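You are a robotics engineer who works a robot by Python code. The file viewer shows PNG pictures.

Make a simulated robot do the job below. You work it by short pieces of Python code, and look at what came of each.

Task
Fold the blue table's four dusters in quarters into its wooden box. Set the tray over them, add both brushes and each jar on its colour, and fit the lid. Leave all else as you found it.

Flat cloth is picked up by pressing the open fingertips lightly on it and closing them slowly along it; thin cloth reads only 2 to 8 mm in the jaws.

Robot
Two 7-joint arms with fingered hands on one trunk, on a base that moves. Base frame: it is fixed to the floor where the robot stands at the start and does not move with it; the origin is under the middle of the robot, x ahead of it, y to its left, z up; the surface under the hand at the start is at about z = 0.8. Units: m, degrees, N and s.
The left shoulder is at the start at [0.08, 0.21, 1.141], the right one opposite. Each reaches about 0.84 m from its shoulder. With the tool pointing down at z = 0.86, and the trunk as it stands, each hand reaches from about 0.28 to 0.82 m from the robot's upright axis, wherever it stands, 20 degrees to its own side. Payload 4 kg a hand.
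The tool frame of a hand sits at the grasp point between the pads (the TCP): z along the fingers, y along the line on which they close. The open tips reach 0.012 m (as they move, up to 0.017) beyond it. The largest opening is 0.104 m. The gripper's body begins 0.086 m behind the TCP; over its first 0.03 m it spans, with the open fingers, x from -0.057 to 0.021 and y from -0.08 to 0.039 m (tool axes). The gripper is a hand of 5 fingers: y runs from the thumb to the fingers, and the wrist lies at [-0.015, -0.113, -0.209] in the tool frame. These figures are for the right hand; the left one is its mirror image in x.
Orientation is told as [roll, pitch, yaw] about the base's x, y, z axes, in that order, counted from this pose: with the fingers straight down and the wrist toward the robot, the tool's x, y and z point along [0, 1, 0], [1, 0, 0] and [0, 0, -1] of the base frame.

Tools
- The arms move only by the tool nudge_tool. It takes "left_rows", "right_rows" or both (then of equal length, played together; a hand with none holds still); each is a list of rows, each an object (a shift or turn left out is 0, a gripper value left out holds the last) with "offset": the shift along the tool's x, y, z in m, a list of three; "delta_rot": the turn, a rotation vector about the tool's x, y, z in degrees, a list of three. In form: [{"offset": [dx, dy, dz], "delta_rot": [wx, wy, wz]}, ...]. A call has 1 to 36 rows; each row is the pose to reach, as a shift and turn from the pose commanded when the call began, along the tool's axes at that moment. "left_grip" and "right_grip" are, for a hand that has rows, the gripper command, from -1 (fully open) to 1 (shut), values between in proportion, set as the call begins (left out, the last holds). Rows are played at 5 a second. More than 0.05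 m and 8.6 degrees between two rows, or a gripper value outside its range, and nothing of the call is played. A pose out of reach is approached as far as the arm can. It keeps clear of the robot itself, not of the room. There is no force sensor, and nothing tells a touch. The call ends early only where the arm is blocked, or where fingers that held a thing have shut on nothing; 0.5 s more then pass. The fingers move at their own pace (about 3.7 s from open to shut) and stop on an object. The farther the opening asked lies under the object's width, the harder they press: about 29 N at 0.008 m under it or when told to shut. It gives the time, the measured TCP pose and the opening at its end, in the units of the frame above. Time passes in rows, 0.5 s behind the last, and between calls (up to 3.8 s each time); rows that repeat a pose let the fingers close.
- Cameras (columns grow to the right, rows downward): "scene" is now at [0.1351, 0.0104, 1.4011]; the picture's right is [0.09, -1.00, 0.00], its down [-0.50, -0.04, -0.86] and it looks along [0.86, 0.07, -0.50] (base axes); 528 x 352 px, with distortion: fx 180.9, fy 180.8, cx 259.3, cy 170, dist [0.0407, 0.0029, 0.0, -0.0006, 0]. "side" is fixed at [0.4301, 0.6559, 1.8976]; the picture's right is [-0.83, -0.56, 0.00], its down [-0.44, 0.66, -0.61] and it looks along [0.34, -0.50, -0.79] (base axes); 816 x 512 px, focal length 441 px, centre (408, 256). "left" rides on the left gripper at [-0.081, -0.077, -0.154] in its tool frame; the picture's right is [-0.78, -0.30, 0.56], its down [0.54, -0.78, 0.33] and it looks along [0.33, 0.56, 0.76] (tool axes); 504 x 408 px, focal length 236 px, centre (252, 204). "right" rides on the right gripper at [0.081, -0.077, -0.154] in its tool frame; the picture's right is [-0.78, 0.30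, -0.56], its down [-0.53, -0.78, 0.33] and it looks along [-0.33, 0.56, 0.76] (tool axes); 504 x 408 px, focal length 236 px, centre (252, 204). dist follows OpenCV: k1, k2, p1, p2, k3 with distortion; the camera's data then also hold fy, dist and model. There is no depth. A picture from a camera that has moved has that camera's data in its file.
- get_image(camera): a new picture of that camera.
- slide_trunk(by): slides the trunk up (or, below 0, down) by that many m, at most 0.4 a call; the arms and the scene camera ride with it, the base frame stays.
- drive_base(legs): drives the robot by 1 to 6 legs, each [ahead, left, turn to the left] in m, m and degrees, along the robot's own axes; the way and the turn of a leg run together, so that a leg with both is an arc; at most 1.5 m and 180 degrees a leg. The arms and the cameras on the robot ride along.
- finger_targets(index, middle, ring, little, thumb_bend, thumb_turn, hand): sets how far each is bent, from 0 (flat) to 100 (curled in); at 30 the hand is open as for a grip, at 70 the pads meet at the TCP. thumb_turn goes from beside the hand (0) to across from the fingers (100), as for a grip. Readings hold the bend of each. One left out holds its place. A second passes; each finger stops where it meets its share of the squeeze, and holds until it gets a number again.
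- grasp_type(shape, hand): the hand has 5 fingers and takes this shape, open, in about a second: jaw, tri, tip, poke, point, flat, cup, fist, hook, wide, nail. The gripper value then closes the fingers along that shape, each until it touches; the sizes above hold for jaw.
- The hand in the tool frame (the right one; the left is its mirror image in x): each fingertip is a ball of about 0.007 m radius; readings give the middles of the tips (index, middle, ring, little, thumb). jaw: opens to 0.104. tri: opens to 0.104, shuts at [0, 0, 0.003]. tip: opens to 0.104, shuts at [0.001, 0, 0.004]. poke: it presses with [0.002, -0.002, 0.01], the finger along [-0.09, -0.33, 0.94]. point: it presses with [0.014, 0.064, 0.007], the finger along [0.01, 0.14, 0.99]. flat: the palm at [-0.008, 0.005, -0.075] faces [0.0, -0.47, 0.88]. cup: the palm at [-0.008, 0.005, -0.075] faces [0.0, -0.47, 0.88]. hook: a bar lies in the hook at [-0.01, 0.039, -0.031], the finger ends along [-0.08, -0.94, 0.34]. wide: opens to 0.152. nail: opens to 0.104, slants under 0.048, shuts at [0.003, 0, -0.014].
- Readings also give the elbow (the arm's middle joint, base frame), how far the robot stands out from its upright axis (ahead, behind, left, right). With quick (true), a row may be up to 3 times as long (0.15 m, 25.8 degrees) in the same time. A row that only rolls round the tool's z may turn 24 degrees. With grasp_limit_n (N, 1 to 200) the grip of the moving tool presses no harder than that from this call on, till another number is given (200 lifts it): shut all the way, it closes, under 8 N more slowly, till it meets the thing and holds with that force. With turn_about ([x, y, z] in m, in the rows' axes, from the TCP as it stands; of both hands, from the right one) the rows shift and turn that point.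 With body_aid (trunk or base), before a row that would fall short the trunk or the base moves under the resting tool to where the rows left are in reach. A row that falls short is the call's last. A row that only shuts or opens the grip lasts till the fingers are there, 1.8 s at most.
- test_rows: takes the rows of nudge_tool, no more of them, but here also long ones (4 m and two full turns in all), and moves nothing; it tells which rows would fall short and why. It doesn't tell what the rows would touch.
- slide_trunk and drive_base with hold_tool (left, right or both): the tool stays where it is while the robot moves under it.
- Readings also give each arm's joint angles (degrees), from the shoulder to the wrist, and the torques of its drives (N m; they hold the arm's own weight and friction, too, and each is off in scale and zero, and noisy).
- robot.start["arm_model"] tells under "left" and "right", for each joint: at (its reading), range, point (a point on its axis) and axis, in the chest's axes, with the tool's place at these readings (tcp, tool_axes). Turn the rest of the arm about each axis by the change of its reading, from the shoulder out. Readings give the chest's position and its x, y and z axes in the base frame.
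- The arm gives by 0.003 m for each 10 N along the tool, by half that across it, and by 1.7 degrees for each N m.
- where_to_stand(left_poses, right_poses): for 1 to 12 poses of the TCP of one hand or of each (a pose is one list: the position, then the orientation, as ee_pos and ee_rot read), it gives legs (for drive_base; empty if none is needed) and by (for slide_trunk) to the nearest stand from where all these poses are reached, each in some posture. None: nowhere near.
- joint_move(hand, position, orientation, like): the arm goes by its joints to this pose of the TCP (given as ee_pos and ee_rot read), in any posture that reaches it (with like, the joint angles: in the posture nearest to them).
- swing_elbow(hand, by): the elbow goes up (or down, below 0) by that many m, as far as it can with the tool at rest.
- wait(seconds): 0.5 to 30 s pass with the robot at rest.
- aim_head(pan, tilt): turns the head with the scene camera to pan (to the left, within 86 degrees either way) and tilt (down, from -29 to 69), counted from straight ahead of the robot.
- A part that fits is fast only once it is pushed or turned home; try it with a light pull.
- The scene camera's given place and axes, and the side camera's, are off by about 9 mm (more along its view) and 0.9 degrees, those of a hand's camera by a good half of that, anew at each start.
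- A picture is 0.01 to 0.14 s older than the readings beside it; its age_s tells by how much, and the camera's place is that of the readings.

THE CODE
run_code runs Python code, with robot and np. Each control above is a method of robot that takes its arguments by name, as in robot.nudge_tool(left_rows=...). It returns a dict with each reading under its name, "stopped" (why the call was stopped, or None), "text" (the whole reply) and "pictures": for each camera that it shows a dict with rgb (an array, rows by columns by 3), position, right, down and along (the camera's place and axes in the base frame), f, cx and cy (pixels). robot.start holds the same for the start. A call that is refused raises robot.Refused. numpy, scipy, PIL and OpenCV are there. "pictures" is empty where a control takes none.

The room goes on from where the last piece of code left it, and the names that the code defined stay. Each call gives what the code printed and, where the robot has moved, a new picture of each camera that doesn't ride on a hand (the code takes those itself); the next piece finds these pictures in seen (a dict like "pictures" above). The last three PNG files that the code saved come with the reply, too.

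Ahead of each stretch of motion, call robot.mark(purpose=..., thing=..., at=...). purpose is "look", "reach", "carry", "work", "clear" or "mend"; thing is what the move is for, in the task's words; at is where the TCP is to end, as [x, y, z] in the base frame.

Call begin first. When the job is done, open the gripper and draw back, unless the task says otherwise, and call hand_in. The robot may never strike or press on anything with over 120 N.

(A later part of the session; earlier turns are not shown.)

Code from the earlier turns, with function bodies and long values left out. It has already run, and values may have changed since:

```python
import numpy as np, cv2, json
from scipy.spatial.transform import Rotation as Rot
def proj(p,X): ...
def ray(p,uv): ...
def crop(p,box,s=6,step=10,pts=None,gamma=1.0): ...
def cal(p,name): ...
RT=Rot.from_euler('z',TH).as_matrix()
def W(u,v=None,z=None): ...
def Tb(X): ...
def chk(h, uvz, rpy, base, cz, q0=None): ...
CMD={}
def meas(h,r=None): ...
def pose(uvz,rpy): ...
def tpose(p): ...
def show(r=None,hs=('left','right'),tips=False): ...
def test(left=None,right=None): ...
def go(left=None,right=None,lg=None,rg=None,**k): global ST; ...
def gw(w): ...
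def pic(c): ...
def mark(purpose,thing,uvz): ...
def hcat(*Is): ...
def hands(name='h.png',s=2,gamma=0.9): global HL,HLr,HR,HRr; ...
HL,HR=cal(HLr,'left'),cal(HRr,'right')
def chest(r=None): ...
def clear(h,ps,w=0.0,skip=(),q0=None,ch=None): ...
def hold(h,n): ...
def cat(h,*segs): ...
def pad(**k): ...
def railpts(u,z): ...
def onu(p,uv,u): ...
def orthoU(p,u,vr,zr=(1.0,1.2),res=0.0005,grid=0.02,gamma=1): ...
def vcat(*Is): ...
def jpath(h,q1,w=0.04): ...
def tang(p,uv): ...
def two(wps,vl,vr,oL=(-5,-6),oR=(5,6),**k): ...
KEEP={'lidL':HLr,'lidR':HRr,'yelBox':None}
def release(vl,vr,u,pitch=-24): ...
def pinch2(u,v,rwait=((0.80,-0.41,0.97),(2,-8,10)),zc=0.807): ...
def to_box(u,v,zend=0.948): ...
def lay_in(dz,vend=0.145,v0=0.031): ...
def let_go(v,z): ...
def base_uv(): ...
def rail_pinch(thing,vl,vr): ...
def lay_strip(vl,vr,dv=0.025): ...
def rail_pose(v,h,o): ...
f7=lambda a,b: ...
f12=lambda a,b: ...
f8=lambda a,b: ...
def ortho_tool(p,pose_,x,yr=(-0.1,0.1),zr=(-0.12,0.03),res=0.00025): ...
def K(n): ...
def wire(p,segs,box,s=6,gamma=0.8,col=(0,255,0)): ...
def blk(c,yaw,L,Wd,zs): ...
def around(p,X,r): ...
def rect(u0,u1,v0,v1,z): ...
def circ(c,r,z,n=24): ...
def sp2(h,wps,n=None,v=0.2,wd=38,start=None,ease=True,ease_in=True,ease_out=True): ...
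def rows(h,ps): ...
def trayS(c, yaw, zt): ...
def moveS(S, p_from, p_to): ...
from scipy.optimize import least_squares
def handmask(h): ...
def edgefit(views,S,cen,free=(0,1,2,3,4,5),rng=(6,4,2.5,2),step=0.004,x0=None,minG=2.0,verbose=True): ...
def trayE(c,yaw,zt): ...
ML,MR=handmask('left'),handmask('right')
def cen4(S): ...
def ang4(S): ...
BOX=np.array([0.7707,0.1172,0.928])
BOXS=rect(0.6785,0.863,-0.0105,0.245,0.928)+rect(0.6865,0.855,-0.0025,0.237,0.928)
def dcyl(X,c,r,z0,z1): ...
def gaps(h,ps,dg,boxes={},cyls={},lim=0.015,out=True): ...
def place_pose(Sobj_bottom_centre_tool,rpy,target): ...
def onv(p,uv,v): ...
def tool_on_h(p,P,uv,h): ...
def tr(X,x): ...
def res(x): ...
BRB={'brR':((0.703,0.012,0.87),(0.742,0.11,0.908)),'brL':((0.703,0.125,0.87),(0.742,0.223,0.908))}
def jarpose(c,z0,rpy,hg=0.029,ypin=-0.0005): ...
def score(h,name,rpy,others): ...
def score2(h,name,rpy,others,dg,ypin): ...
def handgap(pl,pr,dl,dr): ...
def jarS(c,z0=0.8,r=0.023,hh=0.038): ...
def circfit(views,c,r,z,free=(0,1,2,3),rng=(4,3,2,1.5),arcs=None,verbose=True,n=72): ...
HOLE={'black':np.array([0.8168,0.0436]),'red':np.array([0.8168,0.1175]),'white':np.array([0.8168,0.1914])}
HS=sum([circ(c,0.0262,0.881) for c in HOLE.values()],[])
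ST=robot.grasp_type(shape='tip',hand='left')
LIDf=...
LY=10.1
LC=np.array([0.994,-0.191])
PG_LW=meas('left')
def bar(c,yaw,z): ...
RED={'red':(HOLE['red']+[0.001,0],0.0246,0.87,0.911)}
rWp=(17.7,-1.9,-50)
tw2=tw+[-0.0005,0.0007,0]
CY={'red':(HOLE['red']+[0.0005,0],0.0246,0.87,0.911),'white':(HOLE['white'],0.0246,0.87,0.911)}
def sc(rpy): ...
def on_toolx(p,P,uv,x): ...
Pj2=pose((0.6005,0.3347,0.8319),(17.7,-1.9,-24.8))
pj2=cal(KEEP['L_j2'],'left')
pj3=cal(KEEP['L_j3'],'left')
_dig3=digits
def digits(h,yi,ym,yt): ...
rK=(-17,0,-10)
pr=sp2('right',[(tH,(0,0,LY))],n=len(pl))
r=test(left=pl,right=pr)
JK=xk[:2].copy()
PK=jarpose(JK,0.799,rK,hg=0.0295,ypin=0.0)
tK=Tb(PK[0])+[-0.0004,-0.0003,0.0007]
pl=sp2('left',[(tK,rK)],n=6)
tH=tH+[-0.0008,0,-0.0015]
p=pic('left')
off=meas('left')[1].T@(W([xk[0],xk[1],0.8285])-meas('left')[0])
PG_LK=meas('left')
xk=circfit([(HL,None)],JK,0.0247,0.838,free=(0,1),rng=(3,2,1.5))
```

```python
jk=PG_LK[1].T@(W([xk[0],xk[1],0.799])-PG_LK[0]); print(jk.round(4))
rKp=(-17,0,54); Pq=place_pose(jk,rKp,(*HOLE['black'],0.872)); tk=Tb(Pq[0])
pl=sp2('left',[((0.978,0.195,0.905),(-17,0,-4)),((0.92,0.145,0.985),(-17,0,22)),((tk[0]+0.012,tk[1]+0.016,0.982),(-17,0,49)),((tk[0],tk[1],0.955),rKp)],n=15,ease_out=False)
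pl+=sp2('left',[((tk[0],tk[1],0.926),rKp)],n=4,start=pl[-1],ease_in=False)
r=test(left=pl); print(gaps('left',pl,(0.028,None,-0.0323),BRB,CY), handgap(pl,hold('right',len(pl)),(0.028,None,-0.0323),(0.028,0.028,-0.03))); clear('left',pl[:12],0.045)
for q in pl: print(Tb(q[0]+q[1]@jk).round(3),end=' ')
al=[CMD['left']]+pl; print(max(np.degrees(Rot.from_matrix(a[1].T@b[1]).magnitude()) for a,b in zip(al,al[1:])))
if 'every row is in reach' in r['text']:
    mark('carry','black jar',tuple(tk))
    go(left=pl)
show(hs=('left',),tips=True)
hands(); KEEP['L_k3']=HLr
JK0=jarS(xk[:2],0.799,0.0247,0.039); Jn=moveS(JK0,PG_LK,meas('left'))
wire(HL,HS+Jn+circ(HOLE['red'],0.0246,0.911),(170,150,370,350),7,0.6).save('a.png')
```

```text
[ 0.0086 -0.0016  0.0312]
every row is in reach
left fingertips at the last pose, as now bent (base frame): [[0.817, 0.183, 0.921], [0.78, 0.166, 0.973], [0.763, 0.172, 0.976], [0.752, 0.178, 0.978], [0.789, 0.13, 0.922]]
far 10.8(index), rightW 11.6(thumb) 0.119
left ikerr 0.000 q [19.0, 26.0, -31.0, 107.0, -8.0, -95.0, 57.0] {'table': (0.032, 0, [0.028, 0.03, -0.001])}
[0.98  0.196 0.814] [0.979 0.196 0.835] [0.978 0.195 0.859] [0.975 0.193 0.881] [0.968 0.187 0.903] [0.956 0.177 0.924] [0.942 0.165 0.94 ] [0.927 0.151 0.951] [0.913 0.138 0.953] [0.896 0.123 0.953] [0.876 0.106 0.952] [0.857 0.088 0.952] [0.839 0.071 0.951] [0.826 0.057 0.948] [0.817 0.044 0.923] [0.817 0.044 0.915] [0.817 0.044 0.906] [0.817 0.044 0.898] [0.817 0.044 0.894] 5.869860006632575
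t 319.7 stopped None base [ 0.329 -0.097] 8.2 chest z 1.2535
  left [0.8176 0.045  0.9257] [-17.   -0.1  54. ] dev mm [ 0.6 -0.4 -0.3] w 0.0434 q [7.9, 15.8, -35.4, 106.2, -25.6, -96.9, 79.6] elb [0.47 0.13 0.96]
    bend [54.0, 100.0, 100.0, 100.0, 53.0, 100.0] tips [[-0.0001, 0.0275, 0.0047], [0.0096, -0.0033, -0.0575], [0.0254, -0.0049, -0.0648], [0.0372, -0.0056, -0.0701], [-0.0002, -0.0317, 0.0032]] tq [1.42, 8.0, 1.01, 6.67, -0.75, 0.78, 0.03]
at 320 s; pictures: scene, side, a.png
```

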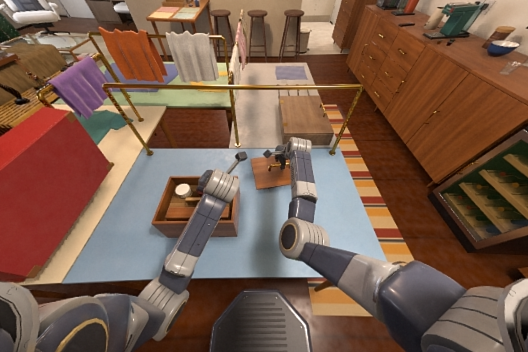

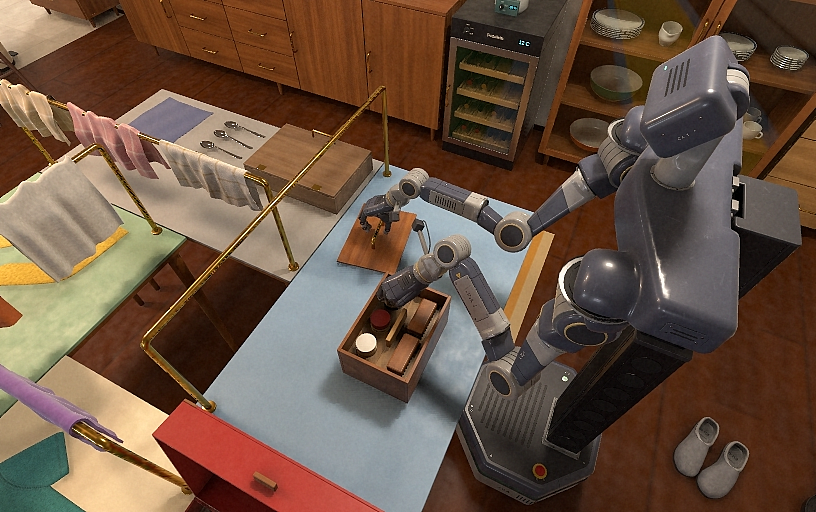

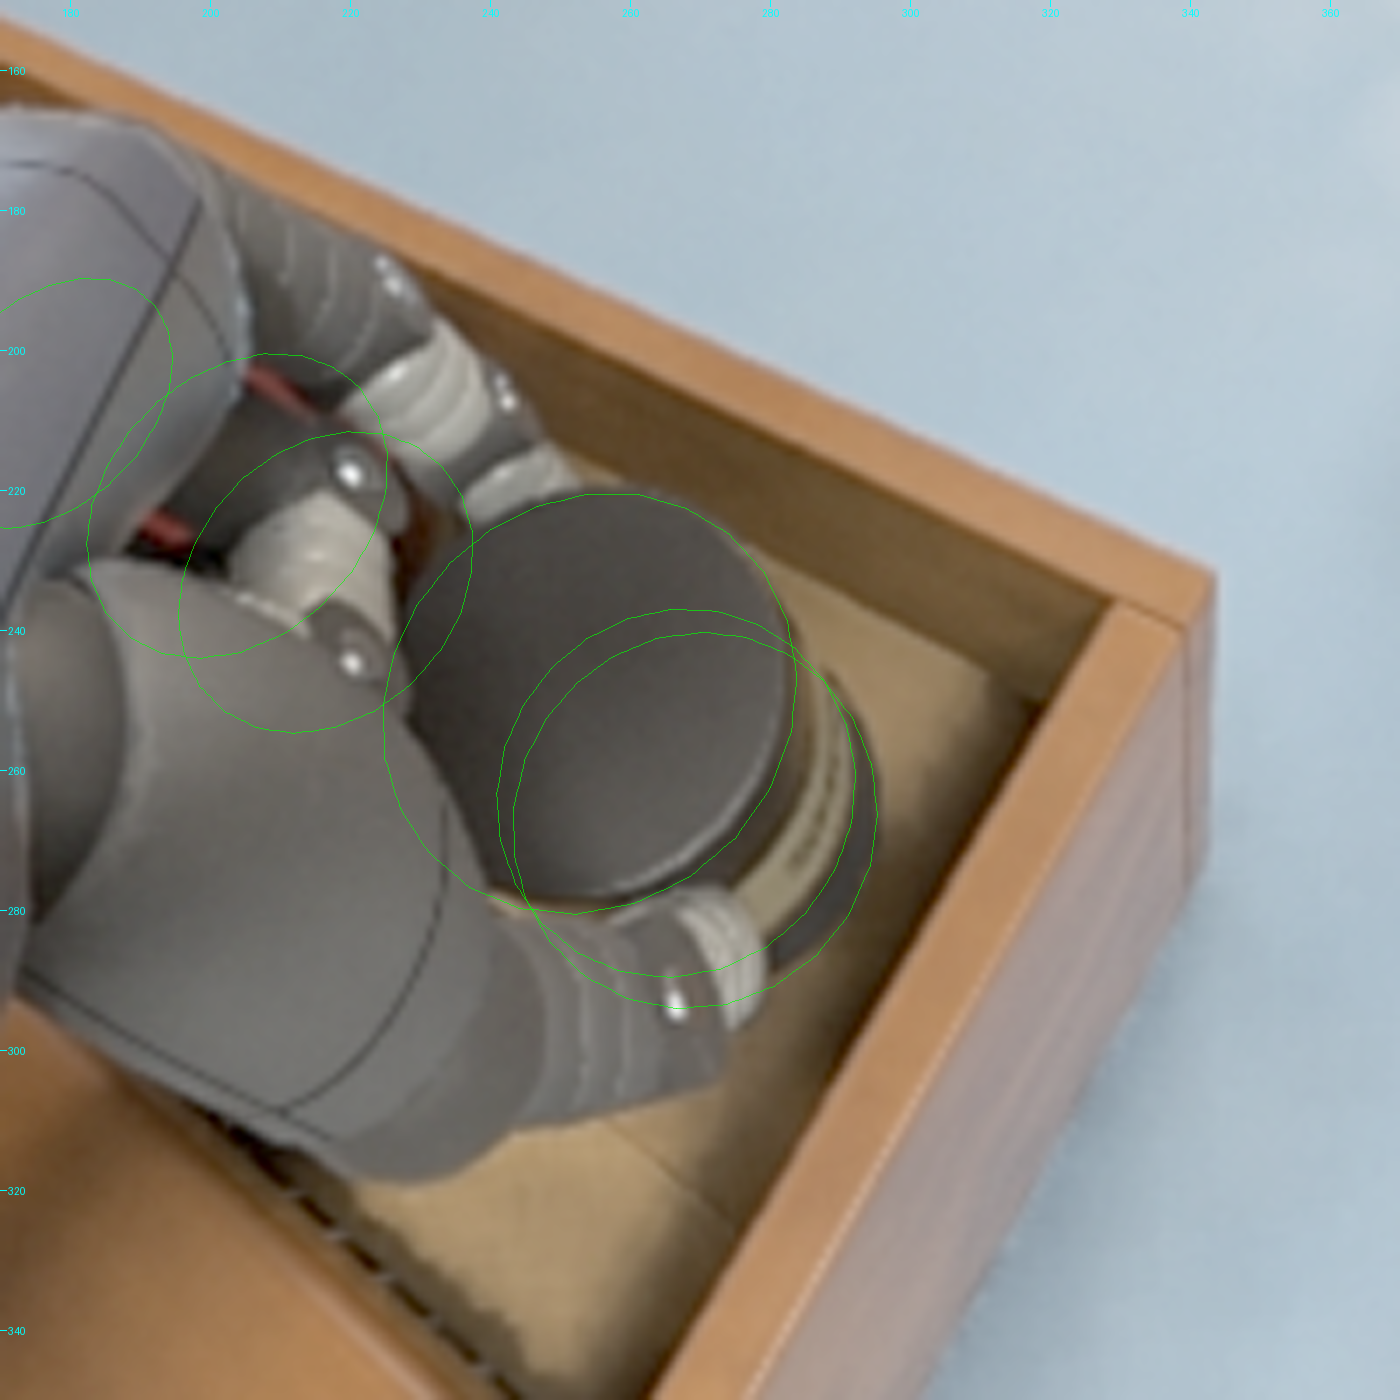

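```python
mk=np.ones((408,504),bool); cv2.fillPoly(mk.view(np.uint8),[np.array([(287,243),(305,243),(305,295),(280,295),(281,286),(291,275),(293.5,262)],np.int32)],0)
xh=circfit([(HL,mk)],HOLE['black']+[0.001,0],0.0262,0.881,free=(0,1),rng=(2,1.5,1.2),n=200)
ct=np.mean([s[0] for s in Jn[24:]],0); cb=np.mean([s[0] for s in Jn[:24]],0); print('model top',ct.round(4),'bottom',cb.round(4))
mj=np.ones((408,504),bool); cv2.fillPoly(mj.view(np.uint8),[np.array([(250,212),(290,225),(287,265),(270,276),(244,284),(244,270),(255,225)],np.int32)],0)
xt=circfit([(HL,mj)],ct[:2],0.0247,ct[2],free=(0,1),rng=(2,1.5,1.2),n=144)
xb_,Sb=edgefit([(HL,ML|True*np.zeros_like(ML),[2,3,6,7])],BOXS,BOX,free=(0,1,5),rng=(3,2,1.5))
hcat(wire(HL,circ(xh[:2],0.0262,0.881,48)+circ(xt[:2],0.0247,ct[2],48),(230,210,310,300),11,0.6),crop(HL,(230,210,310,300),11,20,gamma=0.6)).save('a.png')
print('needed shift mm',((xh[:2]-(xt[:2]+cb[:2]-ct[:2]))*1000).round(1))
```

```text
circle [0.8186 0.0442 0.881  0.0262] n 54 med 0.16
model top [0.8174 0.0431 0.9324] bottom [0.8175 0.0432 0.8934]
circle [0.8182 0.0445 0.9324 0.0247] n 62 med 0.22
fit [1.3  1.   0.   0.   0.   0.01] n 123 med 0.14 sd [0.1  0.05 0.05]
needed shift mm [ 0.3 -0.5]
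at 320 s; pictures: a.png
```

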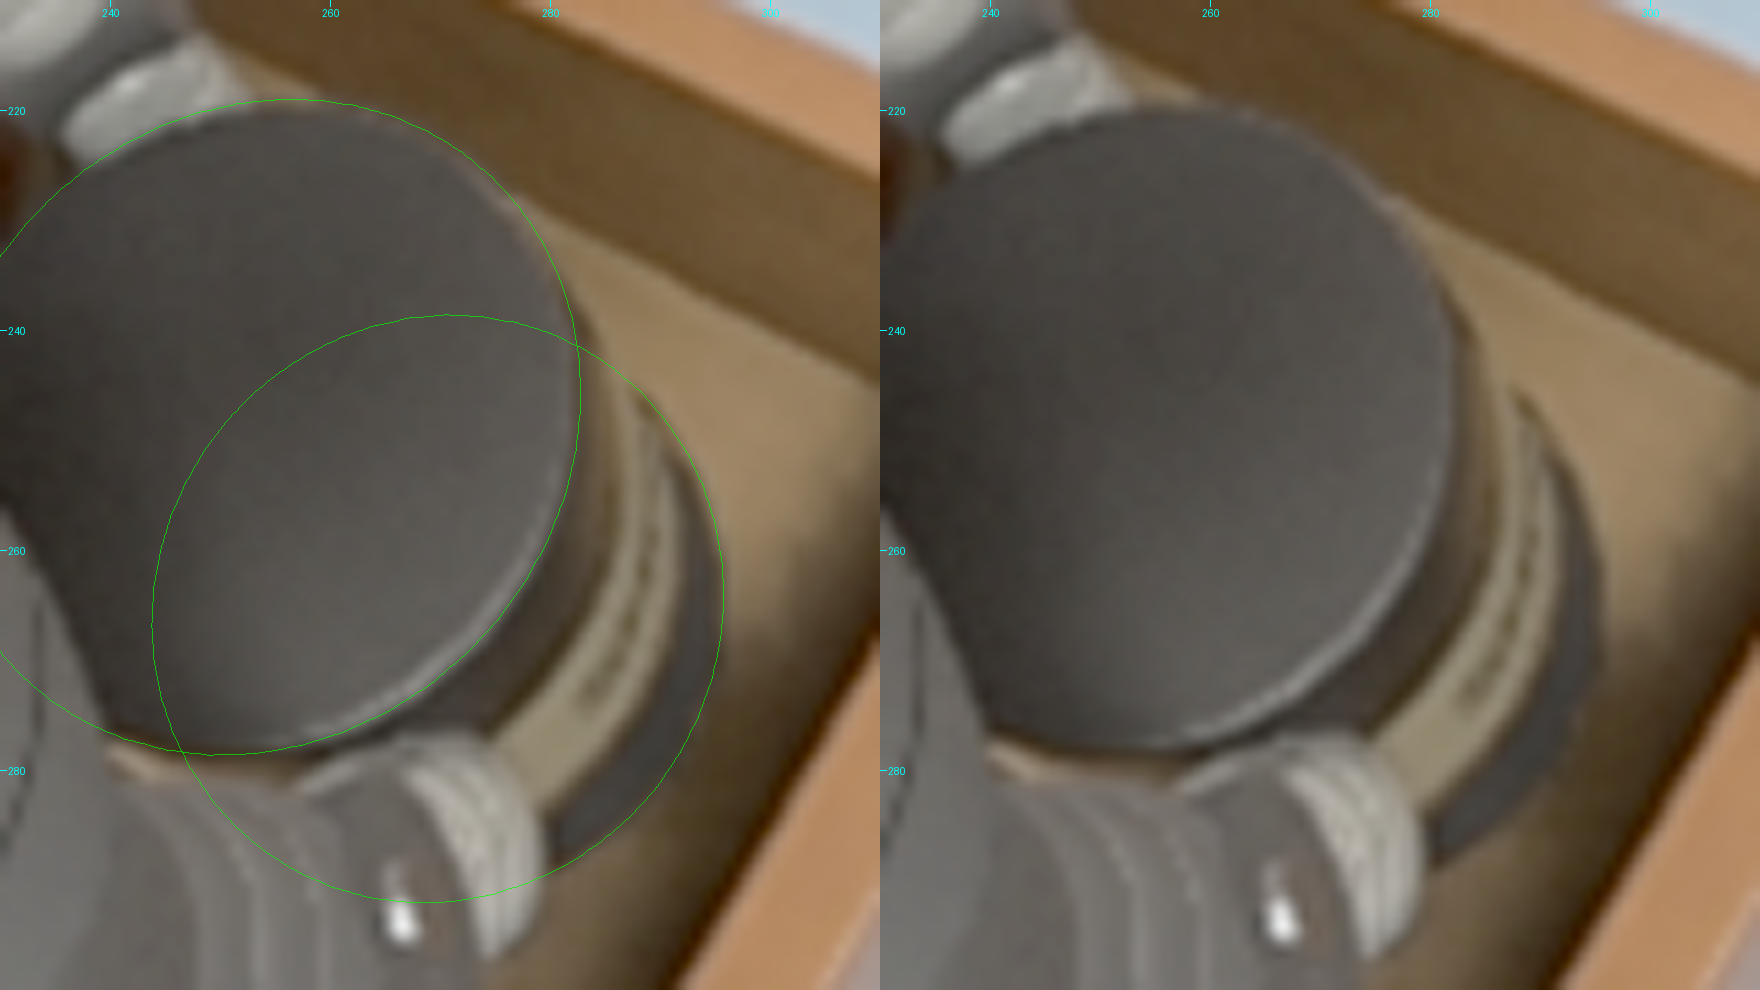

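```python
tk2=tk+[0.0003,-0.0003,0]
mark('carry','black jar',(tk2[0],tk2[1],0.9033))
go(left=[pose((tk2[0],tk2[1],z),rKp) for z in(0.922,0.918,0.914,0.910)])
show(hs=('left',),tips=True)
if abs(Tb(meas('left')[0])[2]-0.910)<0.0011:
    go(left=[pose((tk2[0],tk2[1],z),rKp) for z in(0.9065,0.9033)])
    show(hs=('left',),tips=True)
hands(); KEEP['L_k4']=HLr
wire(HL,circ(xh[:2],0.0262,0.881,48),(190,170,340,320),6,0.6).save('a.png')
```

```text
t 320.8 stopped None base [ 0.329 -0.097] 8.2 chest z 1.2535
  left [0.818  0.0446 0.9094] [-17.   -0.1  54. ] dev mm [ 0.7 -0.6 -0.6] w 0.0434 q [8.2, 13.9, -35.4, 104.5, -26.5, -93.7, 80.6] elb [0.46 0.13 0.96]
    bend [54.0, 100.0, 100.0, 100.0, 53.0, 100.0] tips [[-0.0001, 0.0275, 0.0047], [0.0096, -0.0033, -0.0575], [0.0254, -0.0049, -0.0648], [0.0372, -0.0056, -0.0701], [-0.0002, -0.0317, 0.0032]] tq [1.78, 8.22, 0.52, 5.82, -0.81, 0.79, 0.03]
t 321.5 stopped None base [ 0.329 -0.097] 8.2 chest z 1.2536
  left [0.8183 0.0449 0.9039] [-17.1  -0.1  54. ] dev mm [ 1.  -0.3  0.6] w 0.0437 q [8.3, 13.2, -35.4, 103.9, -26.8, -92.4, 80.9] elb [0.46 0.13 0.96]
    bend [54.0, 100.0, 100.0, 100.0, 53.0, 100.0] tips [[-0.0001, 0.0275, 0.0047], [0.0096, -0.0033, -0.0575], [0.0254, -0.0049, -0.0648], [0.0372, -0.0056, -0.0701], [-0.0002, -0.0317, 0.0032]] tq [1.73, 7.64, 0.8, 5.51, -0.68, 0.59, 0.01]
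at 321 s; pictures: scene, side, a.png
```

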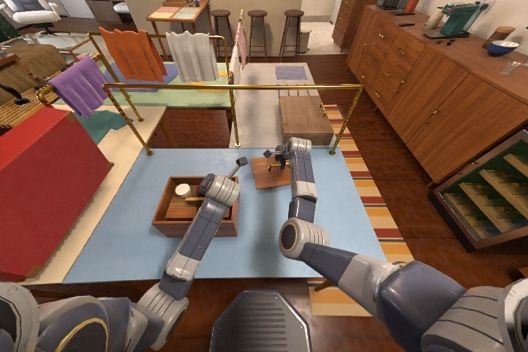

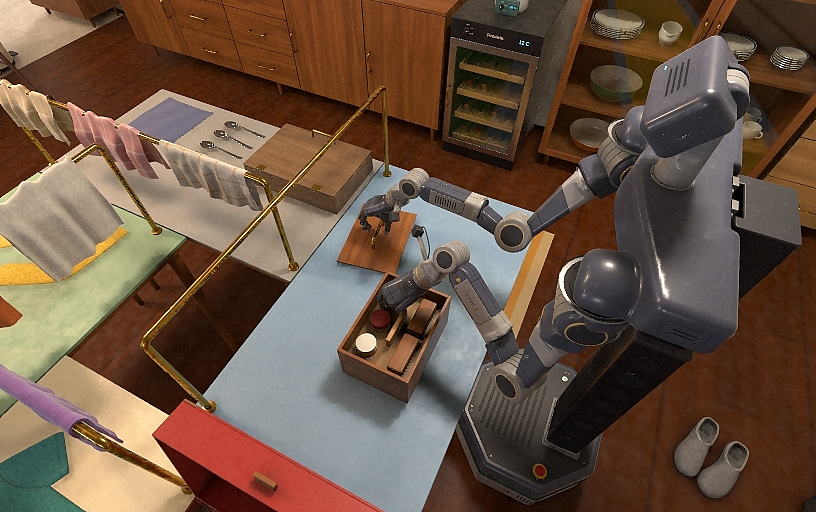

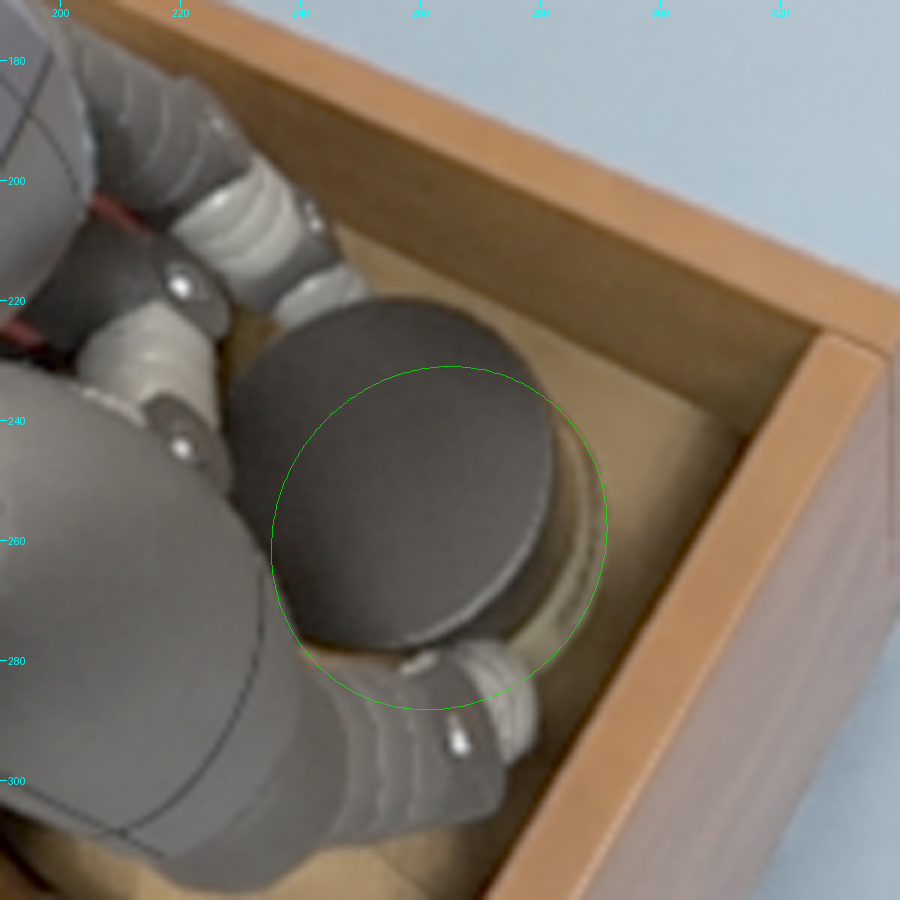

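```python
pl=[pose((tk2[0],tk2[1],0.904),rKp),pose((tk2[0]-0.0003,tk2[1]-0.0003,0.905),rKp),pose((tk2[0]-0.0005,tk2[1]-0.0005,0.908),rKp)]
pl+=sp2('left',[((tk2[0]-0.001,tk2[1]-0.0005,0.935),rKp),((0.81,0.055,0.972),(-15,0,50))],start=pl[-1],n=5,ease_out=False)
print(gaps('left',pl,(0.033,None,-0.0345),BRB,CY))
mark('clear','black jar',(0.81,0.055,0.972))
go(left=pl,right=hold('right',len(pl)),lg=gw(0.051),rg=1,grasp_limit_n=22)
show(tips=True)
hands(); KEEP['L_k5']=HLr; KEEP['R_l3']=HRr
pl=sp2('left',[((0.765,0.16,1.0),(-8,-1,25)),((0.66,0.345,0.98),(0,-5,-22))],ease_in=False,v=0.22)
r=test(left=pl); clear('left',pl,0.104); print(len(pl))
wire(HR,LIDf+bar(LC,LY,0.8087),(140,150,340,340),5).save('b.png')
wire(HL,circ(xh[:2],0.0246,0.911,48),(180,170,360,350),5,0.6).save('a.png')
```

```text
far 7.1(index), rightW 7.0(thumb), fin 11.3(little), traytop 12.1(thumb), red 12.9(ring)
t 325.9 stopped None base [ 0.329 -0.097] 8.2 chest z 1.2535
  left [0.8102 0.0551 0.9711] [-15.   0.  50.] dev mm [ 0.2  0.1 -0.9] w 0.0508 q [8.1, 20.8, -33.3, 112.1, -21.8, -105.1, 70.3] elb [0.5  0.14 0.97]
    bend [50.0, 93.0, 95.0, 96.0, 50.0, 100.0] tips [[0.0, 0.0316, 0.0037], [0.0096, -0.0045, -0.048], [0.0245, -0.0074, -0.0551], [0.0357, -0.0084, -0.0623], [-0.0002, -0.0342, 0.0035]] tq [1.7, 8.85, 1.33, 5.27, -0.57, 0.73, 0.05]
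  right [ 0.9958 -0.1908  0.8445] [ 0.2  0.  10.1] dev mm [-0.3 -1.5 -0.5] w 0.0 q [-28.5, 46.5, 42.5, 52.5, -18.9, -54.4, -17.1] elb [ 0.59 -0.2   1.04]
    bend [71.0, 72.0, 100.0, 100.0, 68.0, 100.0] tips [[0.0119, 0.0004, 0.0021], [-0.0091, 0.0003, 0.002], [-0.0251, -0.0042, -0.0656], [-0.0374, -0.0061, -0.0697], [0.0004, -0.0051, 0.0018]] tq [0.29, 16.83, -3.73, 6.33, 0.18, 1.12, 0.03]
every row is in reach
left fingertips at the last pose, as now bent (base frame): [[0.637, 0.426, 0.978], [0.6, 0.444, 1.027], [0.6, 0.46, 1.033], [0.601, 0.472, 1.04], [0.573, 0.441, 0.973]]
left ikerr 0.000 q [75.0, 25.0, -12.0, 105.0, 53.0, -114.0, -57.0] {}
12
at 326 s; pictures: scene, side, b.png, a.png
```

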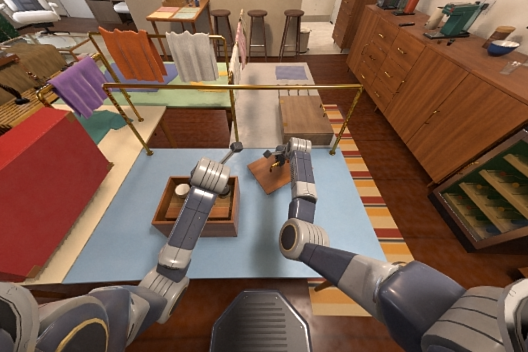

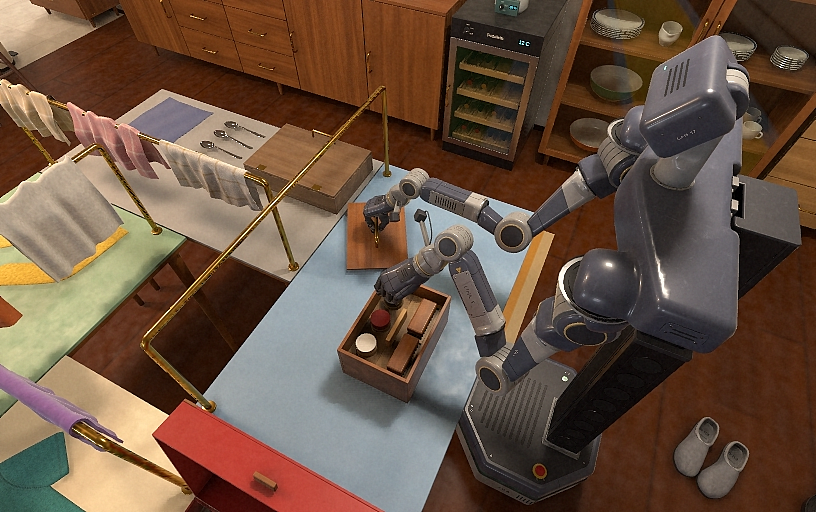

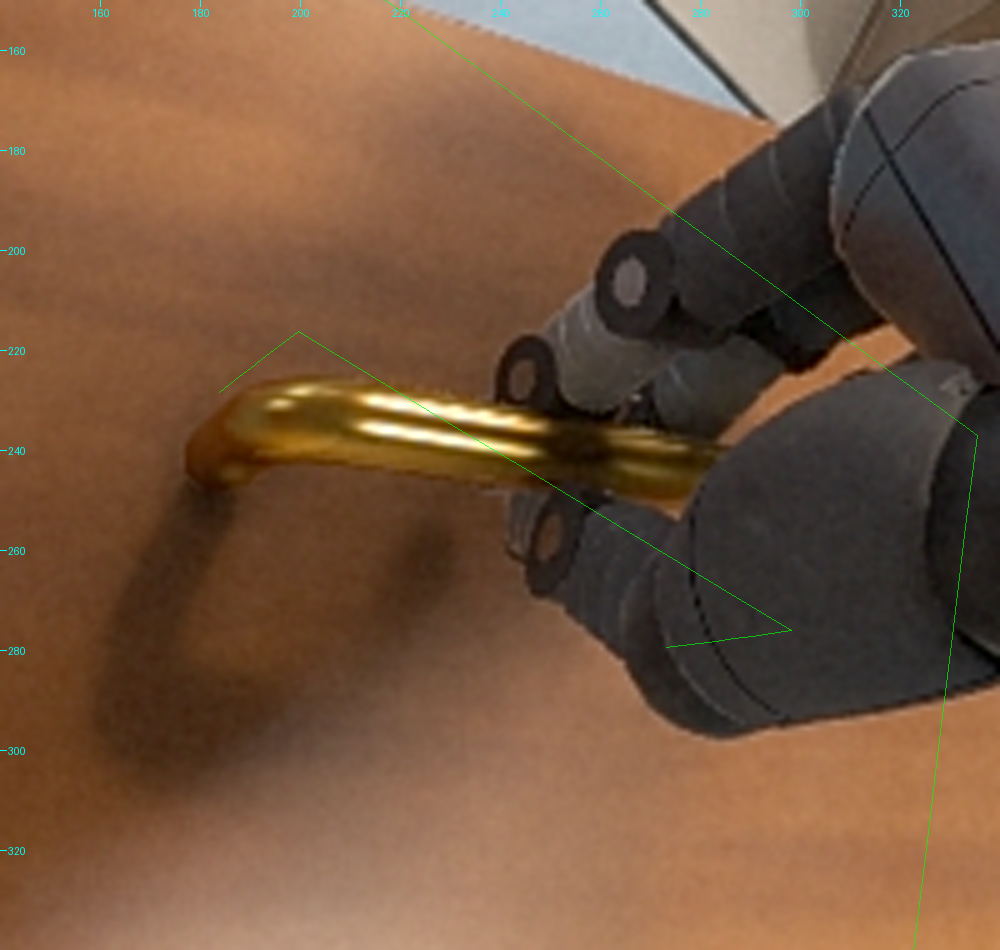

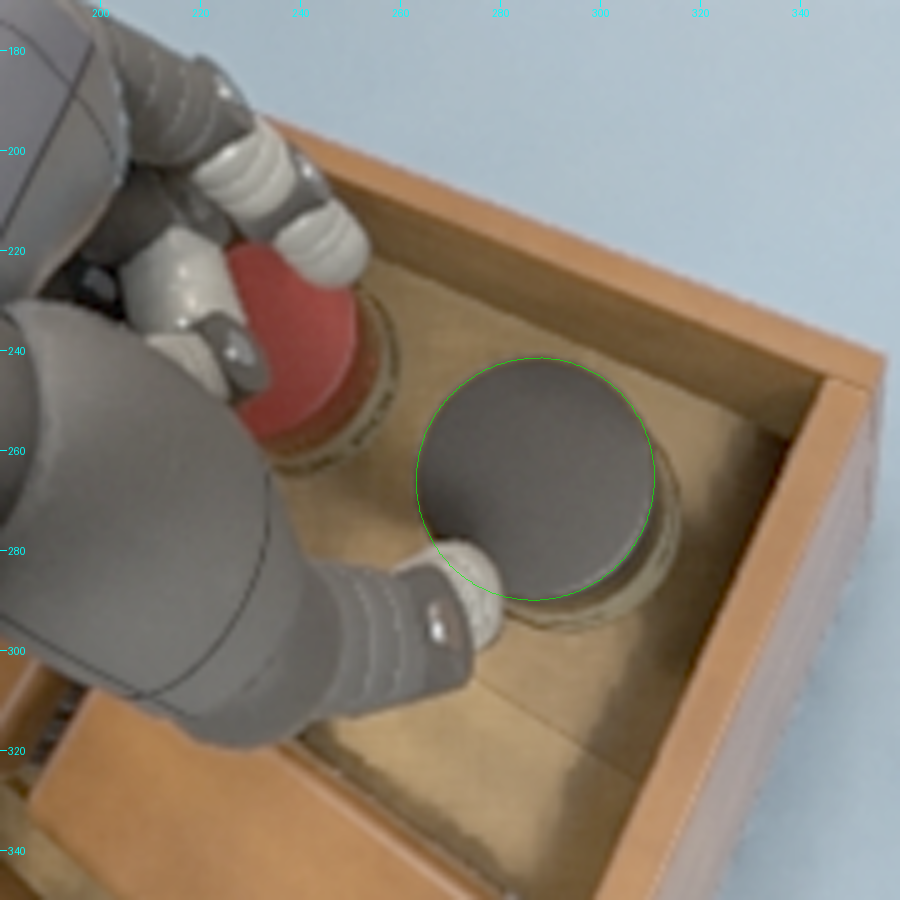

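```python
SD=cal(seen['side'],'side'); SC=cal(seen['scene'],'scene')
hcat(crop(HR,(0,0,504,408),3,40,gamma=0.8)).save('a.png')
hcat(crop(SD,(330,180,450,290),8,20,gamma=0.7),crop(SC,(235,135,325,205),10,20,gamma=0.7)).save('b.png')
crop(HL,(0,0,504,408),2,40,gamma=0.8).save('c.png')
```

```text
at 326 s; pictures: a.png, b.png, c.png
```

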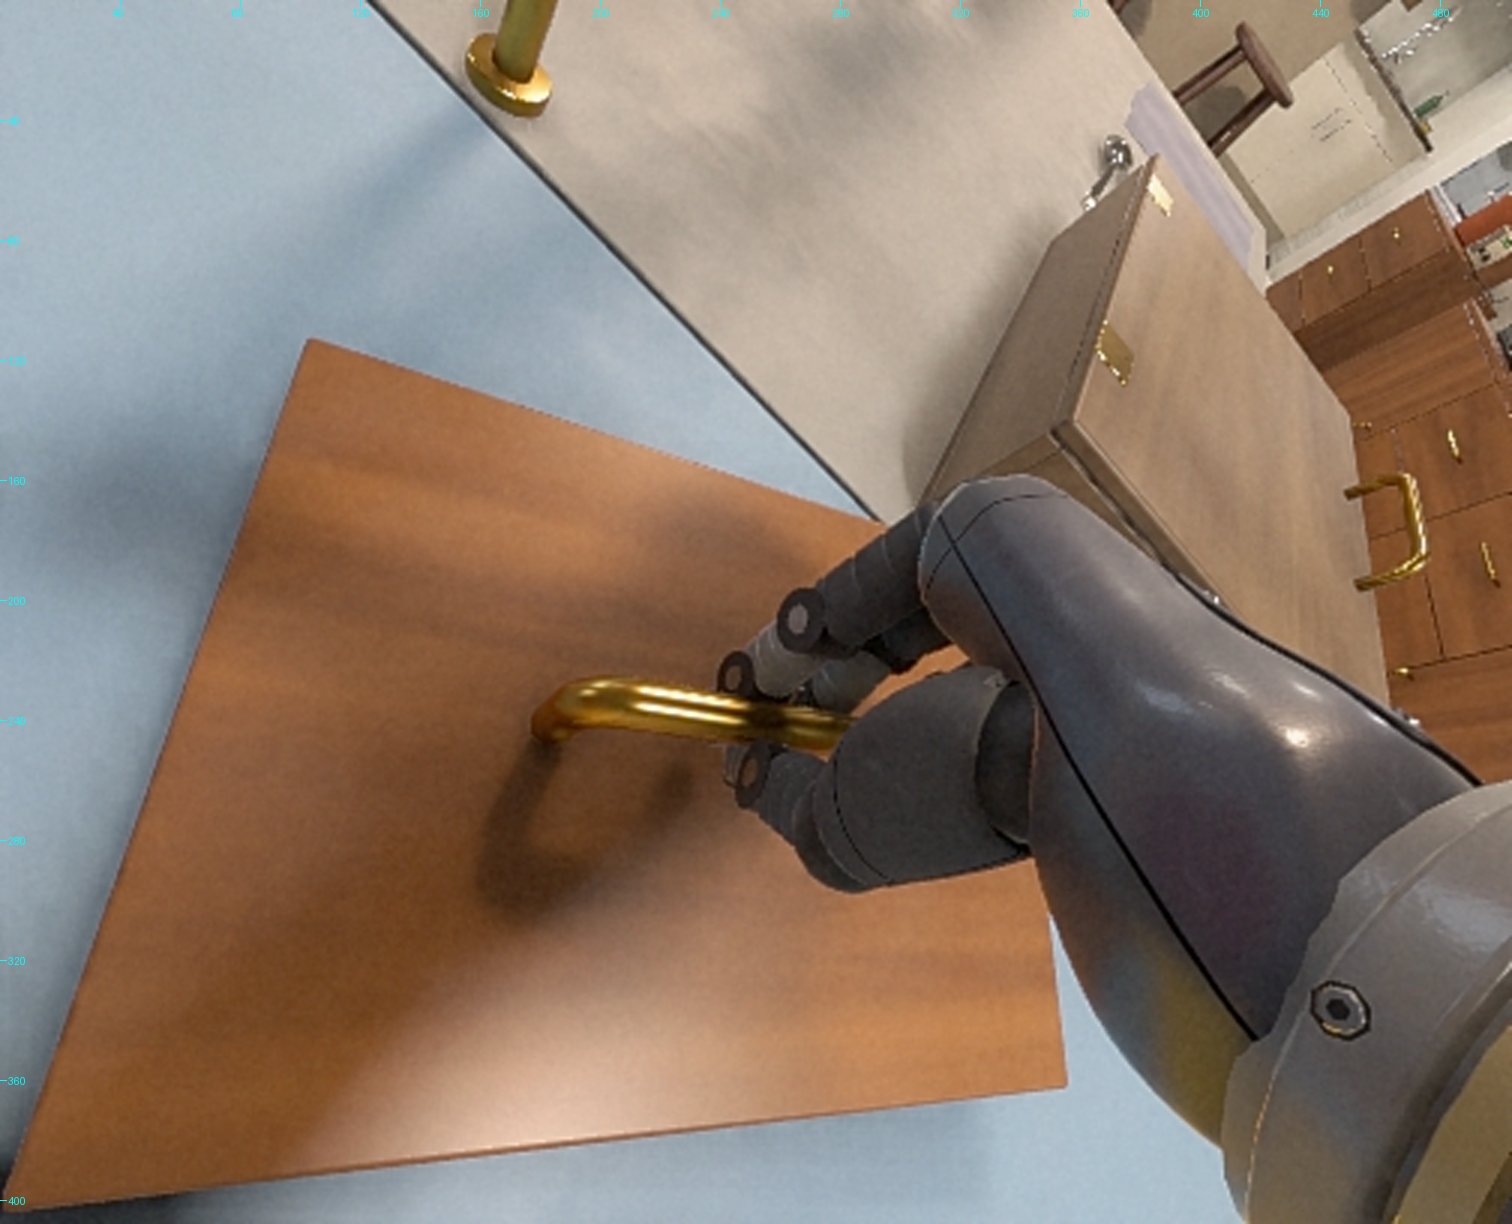

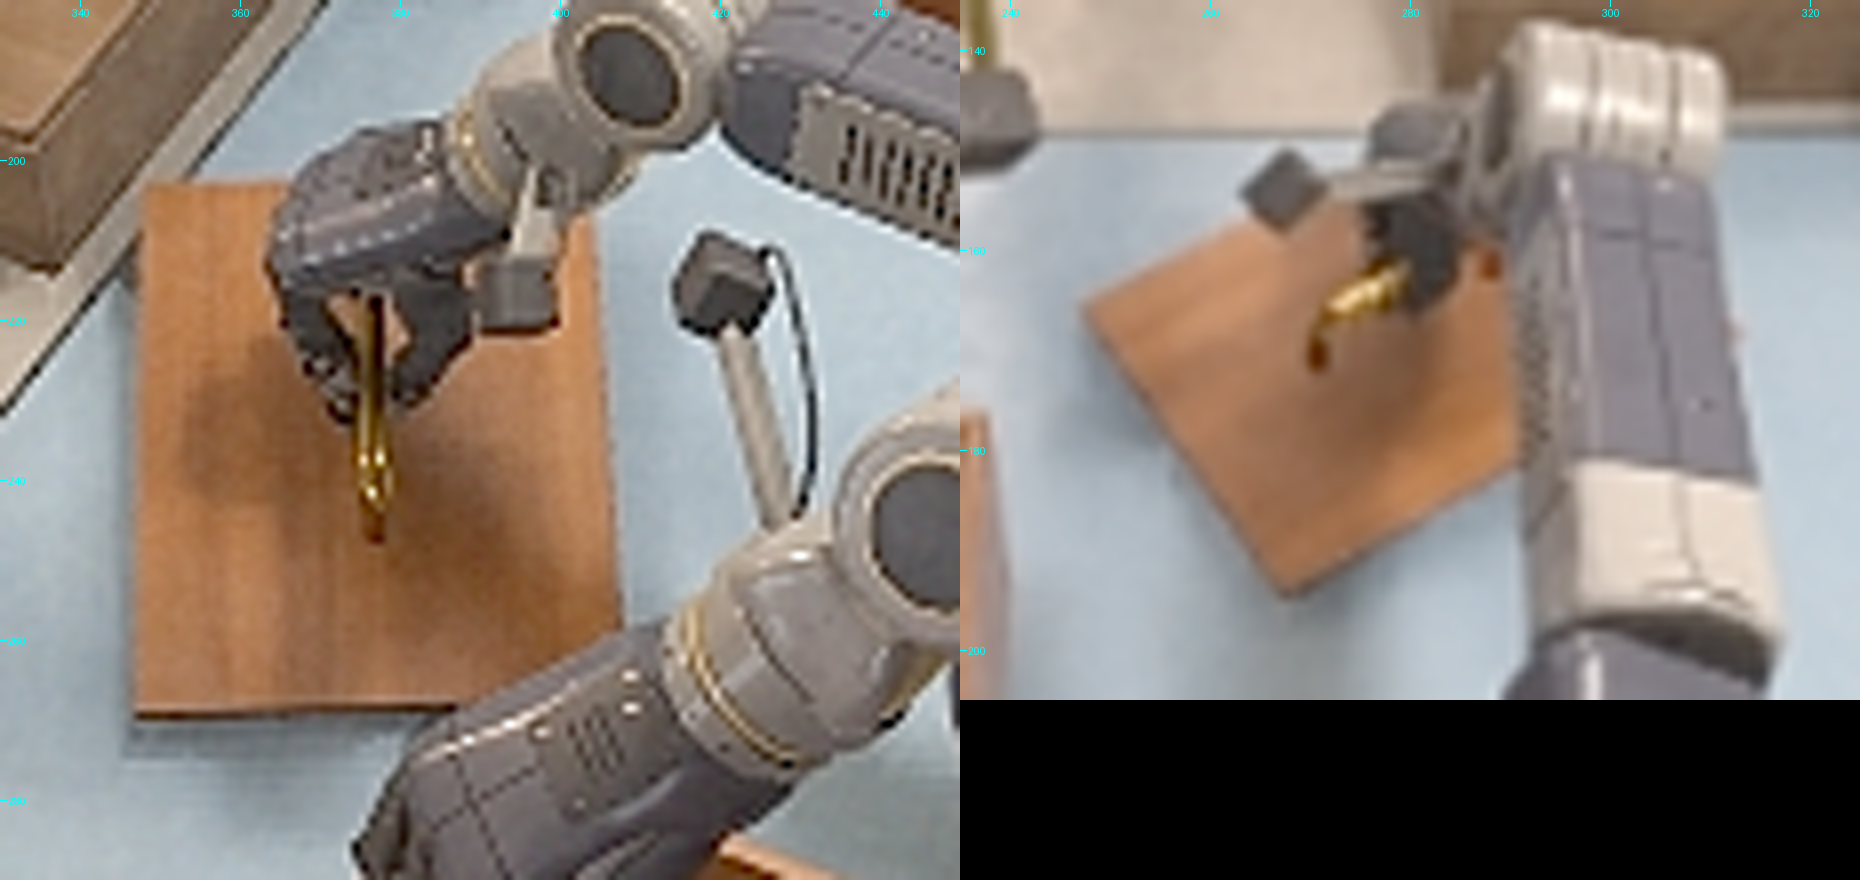

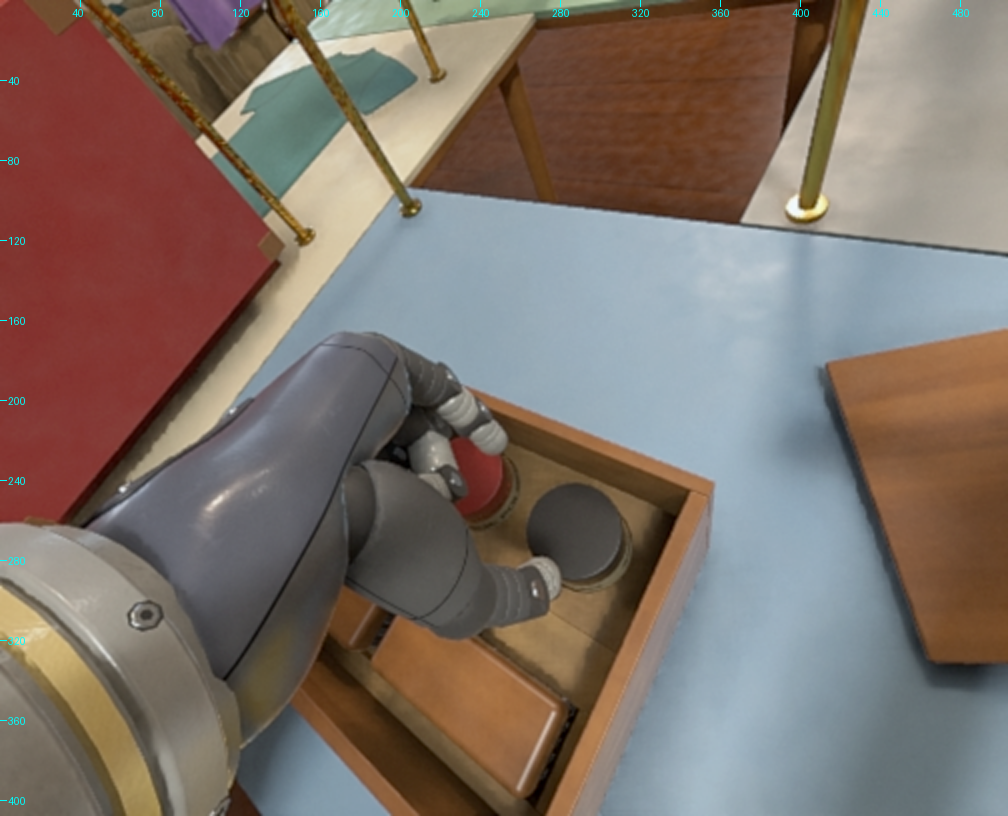

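```python
# lid frame corners: (far,left): FL, FR, NR, NL
LCN=np.array([[0.0925,0.12725,0],[0.0925,-0.12725,0],[-0.0925,-0.12725,0],[-0.0925,0.12725,0]])
def lidpts(x,Pn): return Rot.from_euler('xyz',x[3:],degrees=True).apply(Pn)+x[:3]
obs=[(HR,0,(103,112.7)),(HR,2,(355.7,361)),(HR,3,(0,402)),(SD,0,(346.7,269)),(SD,1,(348,203)),(HL,0,(413,182)),(HL,3,(464,330)),(SC,0,(247,166)),(SC,3,(268,194.5))]
s=least_squares(lambda x:np.concatenate([(proj(p,W(lidpts(x,LCN[i][None])))[0]-uv)*(1 if p is not SD and p is not SC else 1) for p,i,uv in obs]),[0.994,-0.191,0.82,0,0,32])
print(s.x.round(4),s.fun.round(1)); XL=s.x; print(lidpts(XL,LCN).round(4))
B=lidpts(XL,np.array([[0,0.05,0.035],[0,0,0.035],[0,-0.05,0.035]])); PRn=meas('right'); print('bar in tool',((W(B)-PRn[0])@PRn[1]).round(4))
print(ST['right_joint torques'])
```

```text
[ 0.9985 -0.1896  0.8214 -5.2999 -1.7473 30.1223] [-0.8  0.1 -0.2  0.7 -0.2 -0.8  0.6  0.4 -0.5  0.3  0.2 -0.2  1.3  0.3
  0.1 -0.7 -0.9 -0.4]
[[ 1.0152 -0.0334  0.8124]
 [ 1.1418 -0.253   0.8359]
 [ 0.9818 -0.3458  0.8303]
 [ 0.8553 -0.1262  0.8068]]
bar in tool [[ 0.0502 -0.0162 -0.0069]
 [ 0.0034  0.0007 -0.0117]
 [-0.0434  0.0177 -0.0165]]
[0.29, 16.83, -3.73, 6.33, 0.18, 1.12, 0.03]
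at 326 s; pictures: none, as the robot has not moved
```

```python
def lid_in_tool(XL,P): 
    Rl=RT@Rot.from_euler('xyz',XL[3:],degrees=True).as_matrix(); return P[1].T@(W(XL[:3])-P[0]),P[1].T@Rl
def hand_for(LT,uvz,rpy_l):
    Rl=RT@Rot.from_euler('xyz',rpy_l,degrees=True).as_matrix(); R=Rl@LT[1].T; return (W(uvz)-R@LT[0],R)
def lid_from(LT,P):
    return np.r_[Tb(P[0]+P[1]@LT[0]),Rot.from_matrix(RT.T@P[1]@LT[1]).as_euler('xyz',degrees=True)]
LT=lid_in_tool(XL,meas('right'))
Pn=hand_for(LT,(0.985,-0.185,0.875),(0,0,25)); a,b=tpose(Pn); print(a,b)
Pe=hand_for(LT,(0.7707,0.1172,0.95),(0,0,0)); print(tpose(Pe),chk('right',tpose(Pe)[0],tpose(Pe)[1],(0.329,-0.097),1.254,q0=ST['right_joint angles']))
pl=sp2('left',[((0.765,0.16,1.0),(-8,-1,25)),((0.66,0.345,0.98),(0,-5,-22))],ease_in=False,n=13)
pr=sp2('right',[(a,b)],n=13)
print(handgap(pl,pr,(0.059,None,-0.06),(0.007,0.007,-0.008)))
mark('carry','lid',tuple(a))
go(left=pl,right=pr,lg=-1)
show(tips=True)
hands(); KEEP['R_l4']=HRr; KEEP['L_l4']=HLr
def lidS(x): 
    C=lidpts(x,LCN); return [(C[i],C[(i+1)%4]) for i in range(4)]
def barS(x):
    B=lidpts(x,np.array([[0,0.05,0],[0,0.05,0.035],[0,-0.05,0.035],[0,-0.05,0]])); return [(B[i],B[i+1]) for i in range(3)]
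Xp=lid_from(LT,meas('right')); print(Xp.round(4))
wire(HR,lidS(Xp)+barS(Xp),(0,0,504,408),3).save('a.png')
wire(HL,lidS(Xp)+BOXS,(0,0,504,408),3).save('b.png')
```

```text
[ 0.9837651  -0.18757531  0.89815412] [4.58908662 3.44849545 5.19078403]
(array([0.76849243, 0.11538786, 0.97315412]), array([  4.58908662,   3.44849545, -19.80921597])) right e=0.000/0.0 q=[-68.0, 54.0, 19.0, 58.0, -46.0, -94.0, 66.0] elbow=[ 0.49 -0.09  1.06]
0.179
t 329.7 stopped None base [ 0.329 -0.097] 8.2 chest z 1.2542
  left [0.6604 0.3443 0.9789] [ -0.1  -4.9 -21.9] dev mm [ 0.4 -0.7 -1.1] w 0.0959 q [70.3, 24.3, -5.7, 105.3, 50.7, -115.4, -58.4] elb [0.44 0.21 0.97]
    bend [31.0, 93.0, 95.0, 96.0, 35.0, 97.0] tips [[-0.0001, 0.057, 0.0032], [0.0096, -0.0045, -0.048], [0.0245, -0.0074, -0.0551], [0.0357, -0.0084, -0.0623], [0.0003, -0.0593, 0.001]] tq [1.65, 9.25, 0.65, 4.96, 0.72, 0.64, 0.05]
  right [ 0.9837 -0.1884  0.8979] [4.4 3.4 5.1] dev mm [-0.  -0.9 -0.3] w 0.0 q [-30.7, 50.2, 44.6, 59.8, -21.9, -66.5, -12.0] elb [ 0.59 -0.18  1.05]
    bend [69.0, 72.0, 100.0, 100.0, 69.0, 100.0] tips [[0.012, 0.0017, 0.0036], [-0.0082, -0.0014, 0.0023], [-0.0251, -0.0042, -0.0656], [-0.0374, -0.0061, -0.0697], [0.0011, -0.0054, 0.0011]] tq [0.2, 16.17, -3.85, 6.16, 0.33, 1.06, -0.02]
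[ 0.985  -0.1859  0.8747 -0.194   0.0184 24.9205]
at 330 s; pictures: scene, side, a.png, b.png
```

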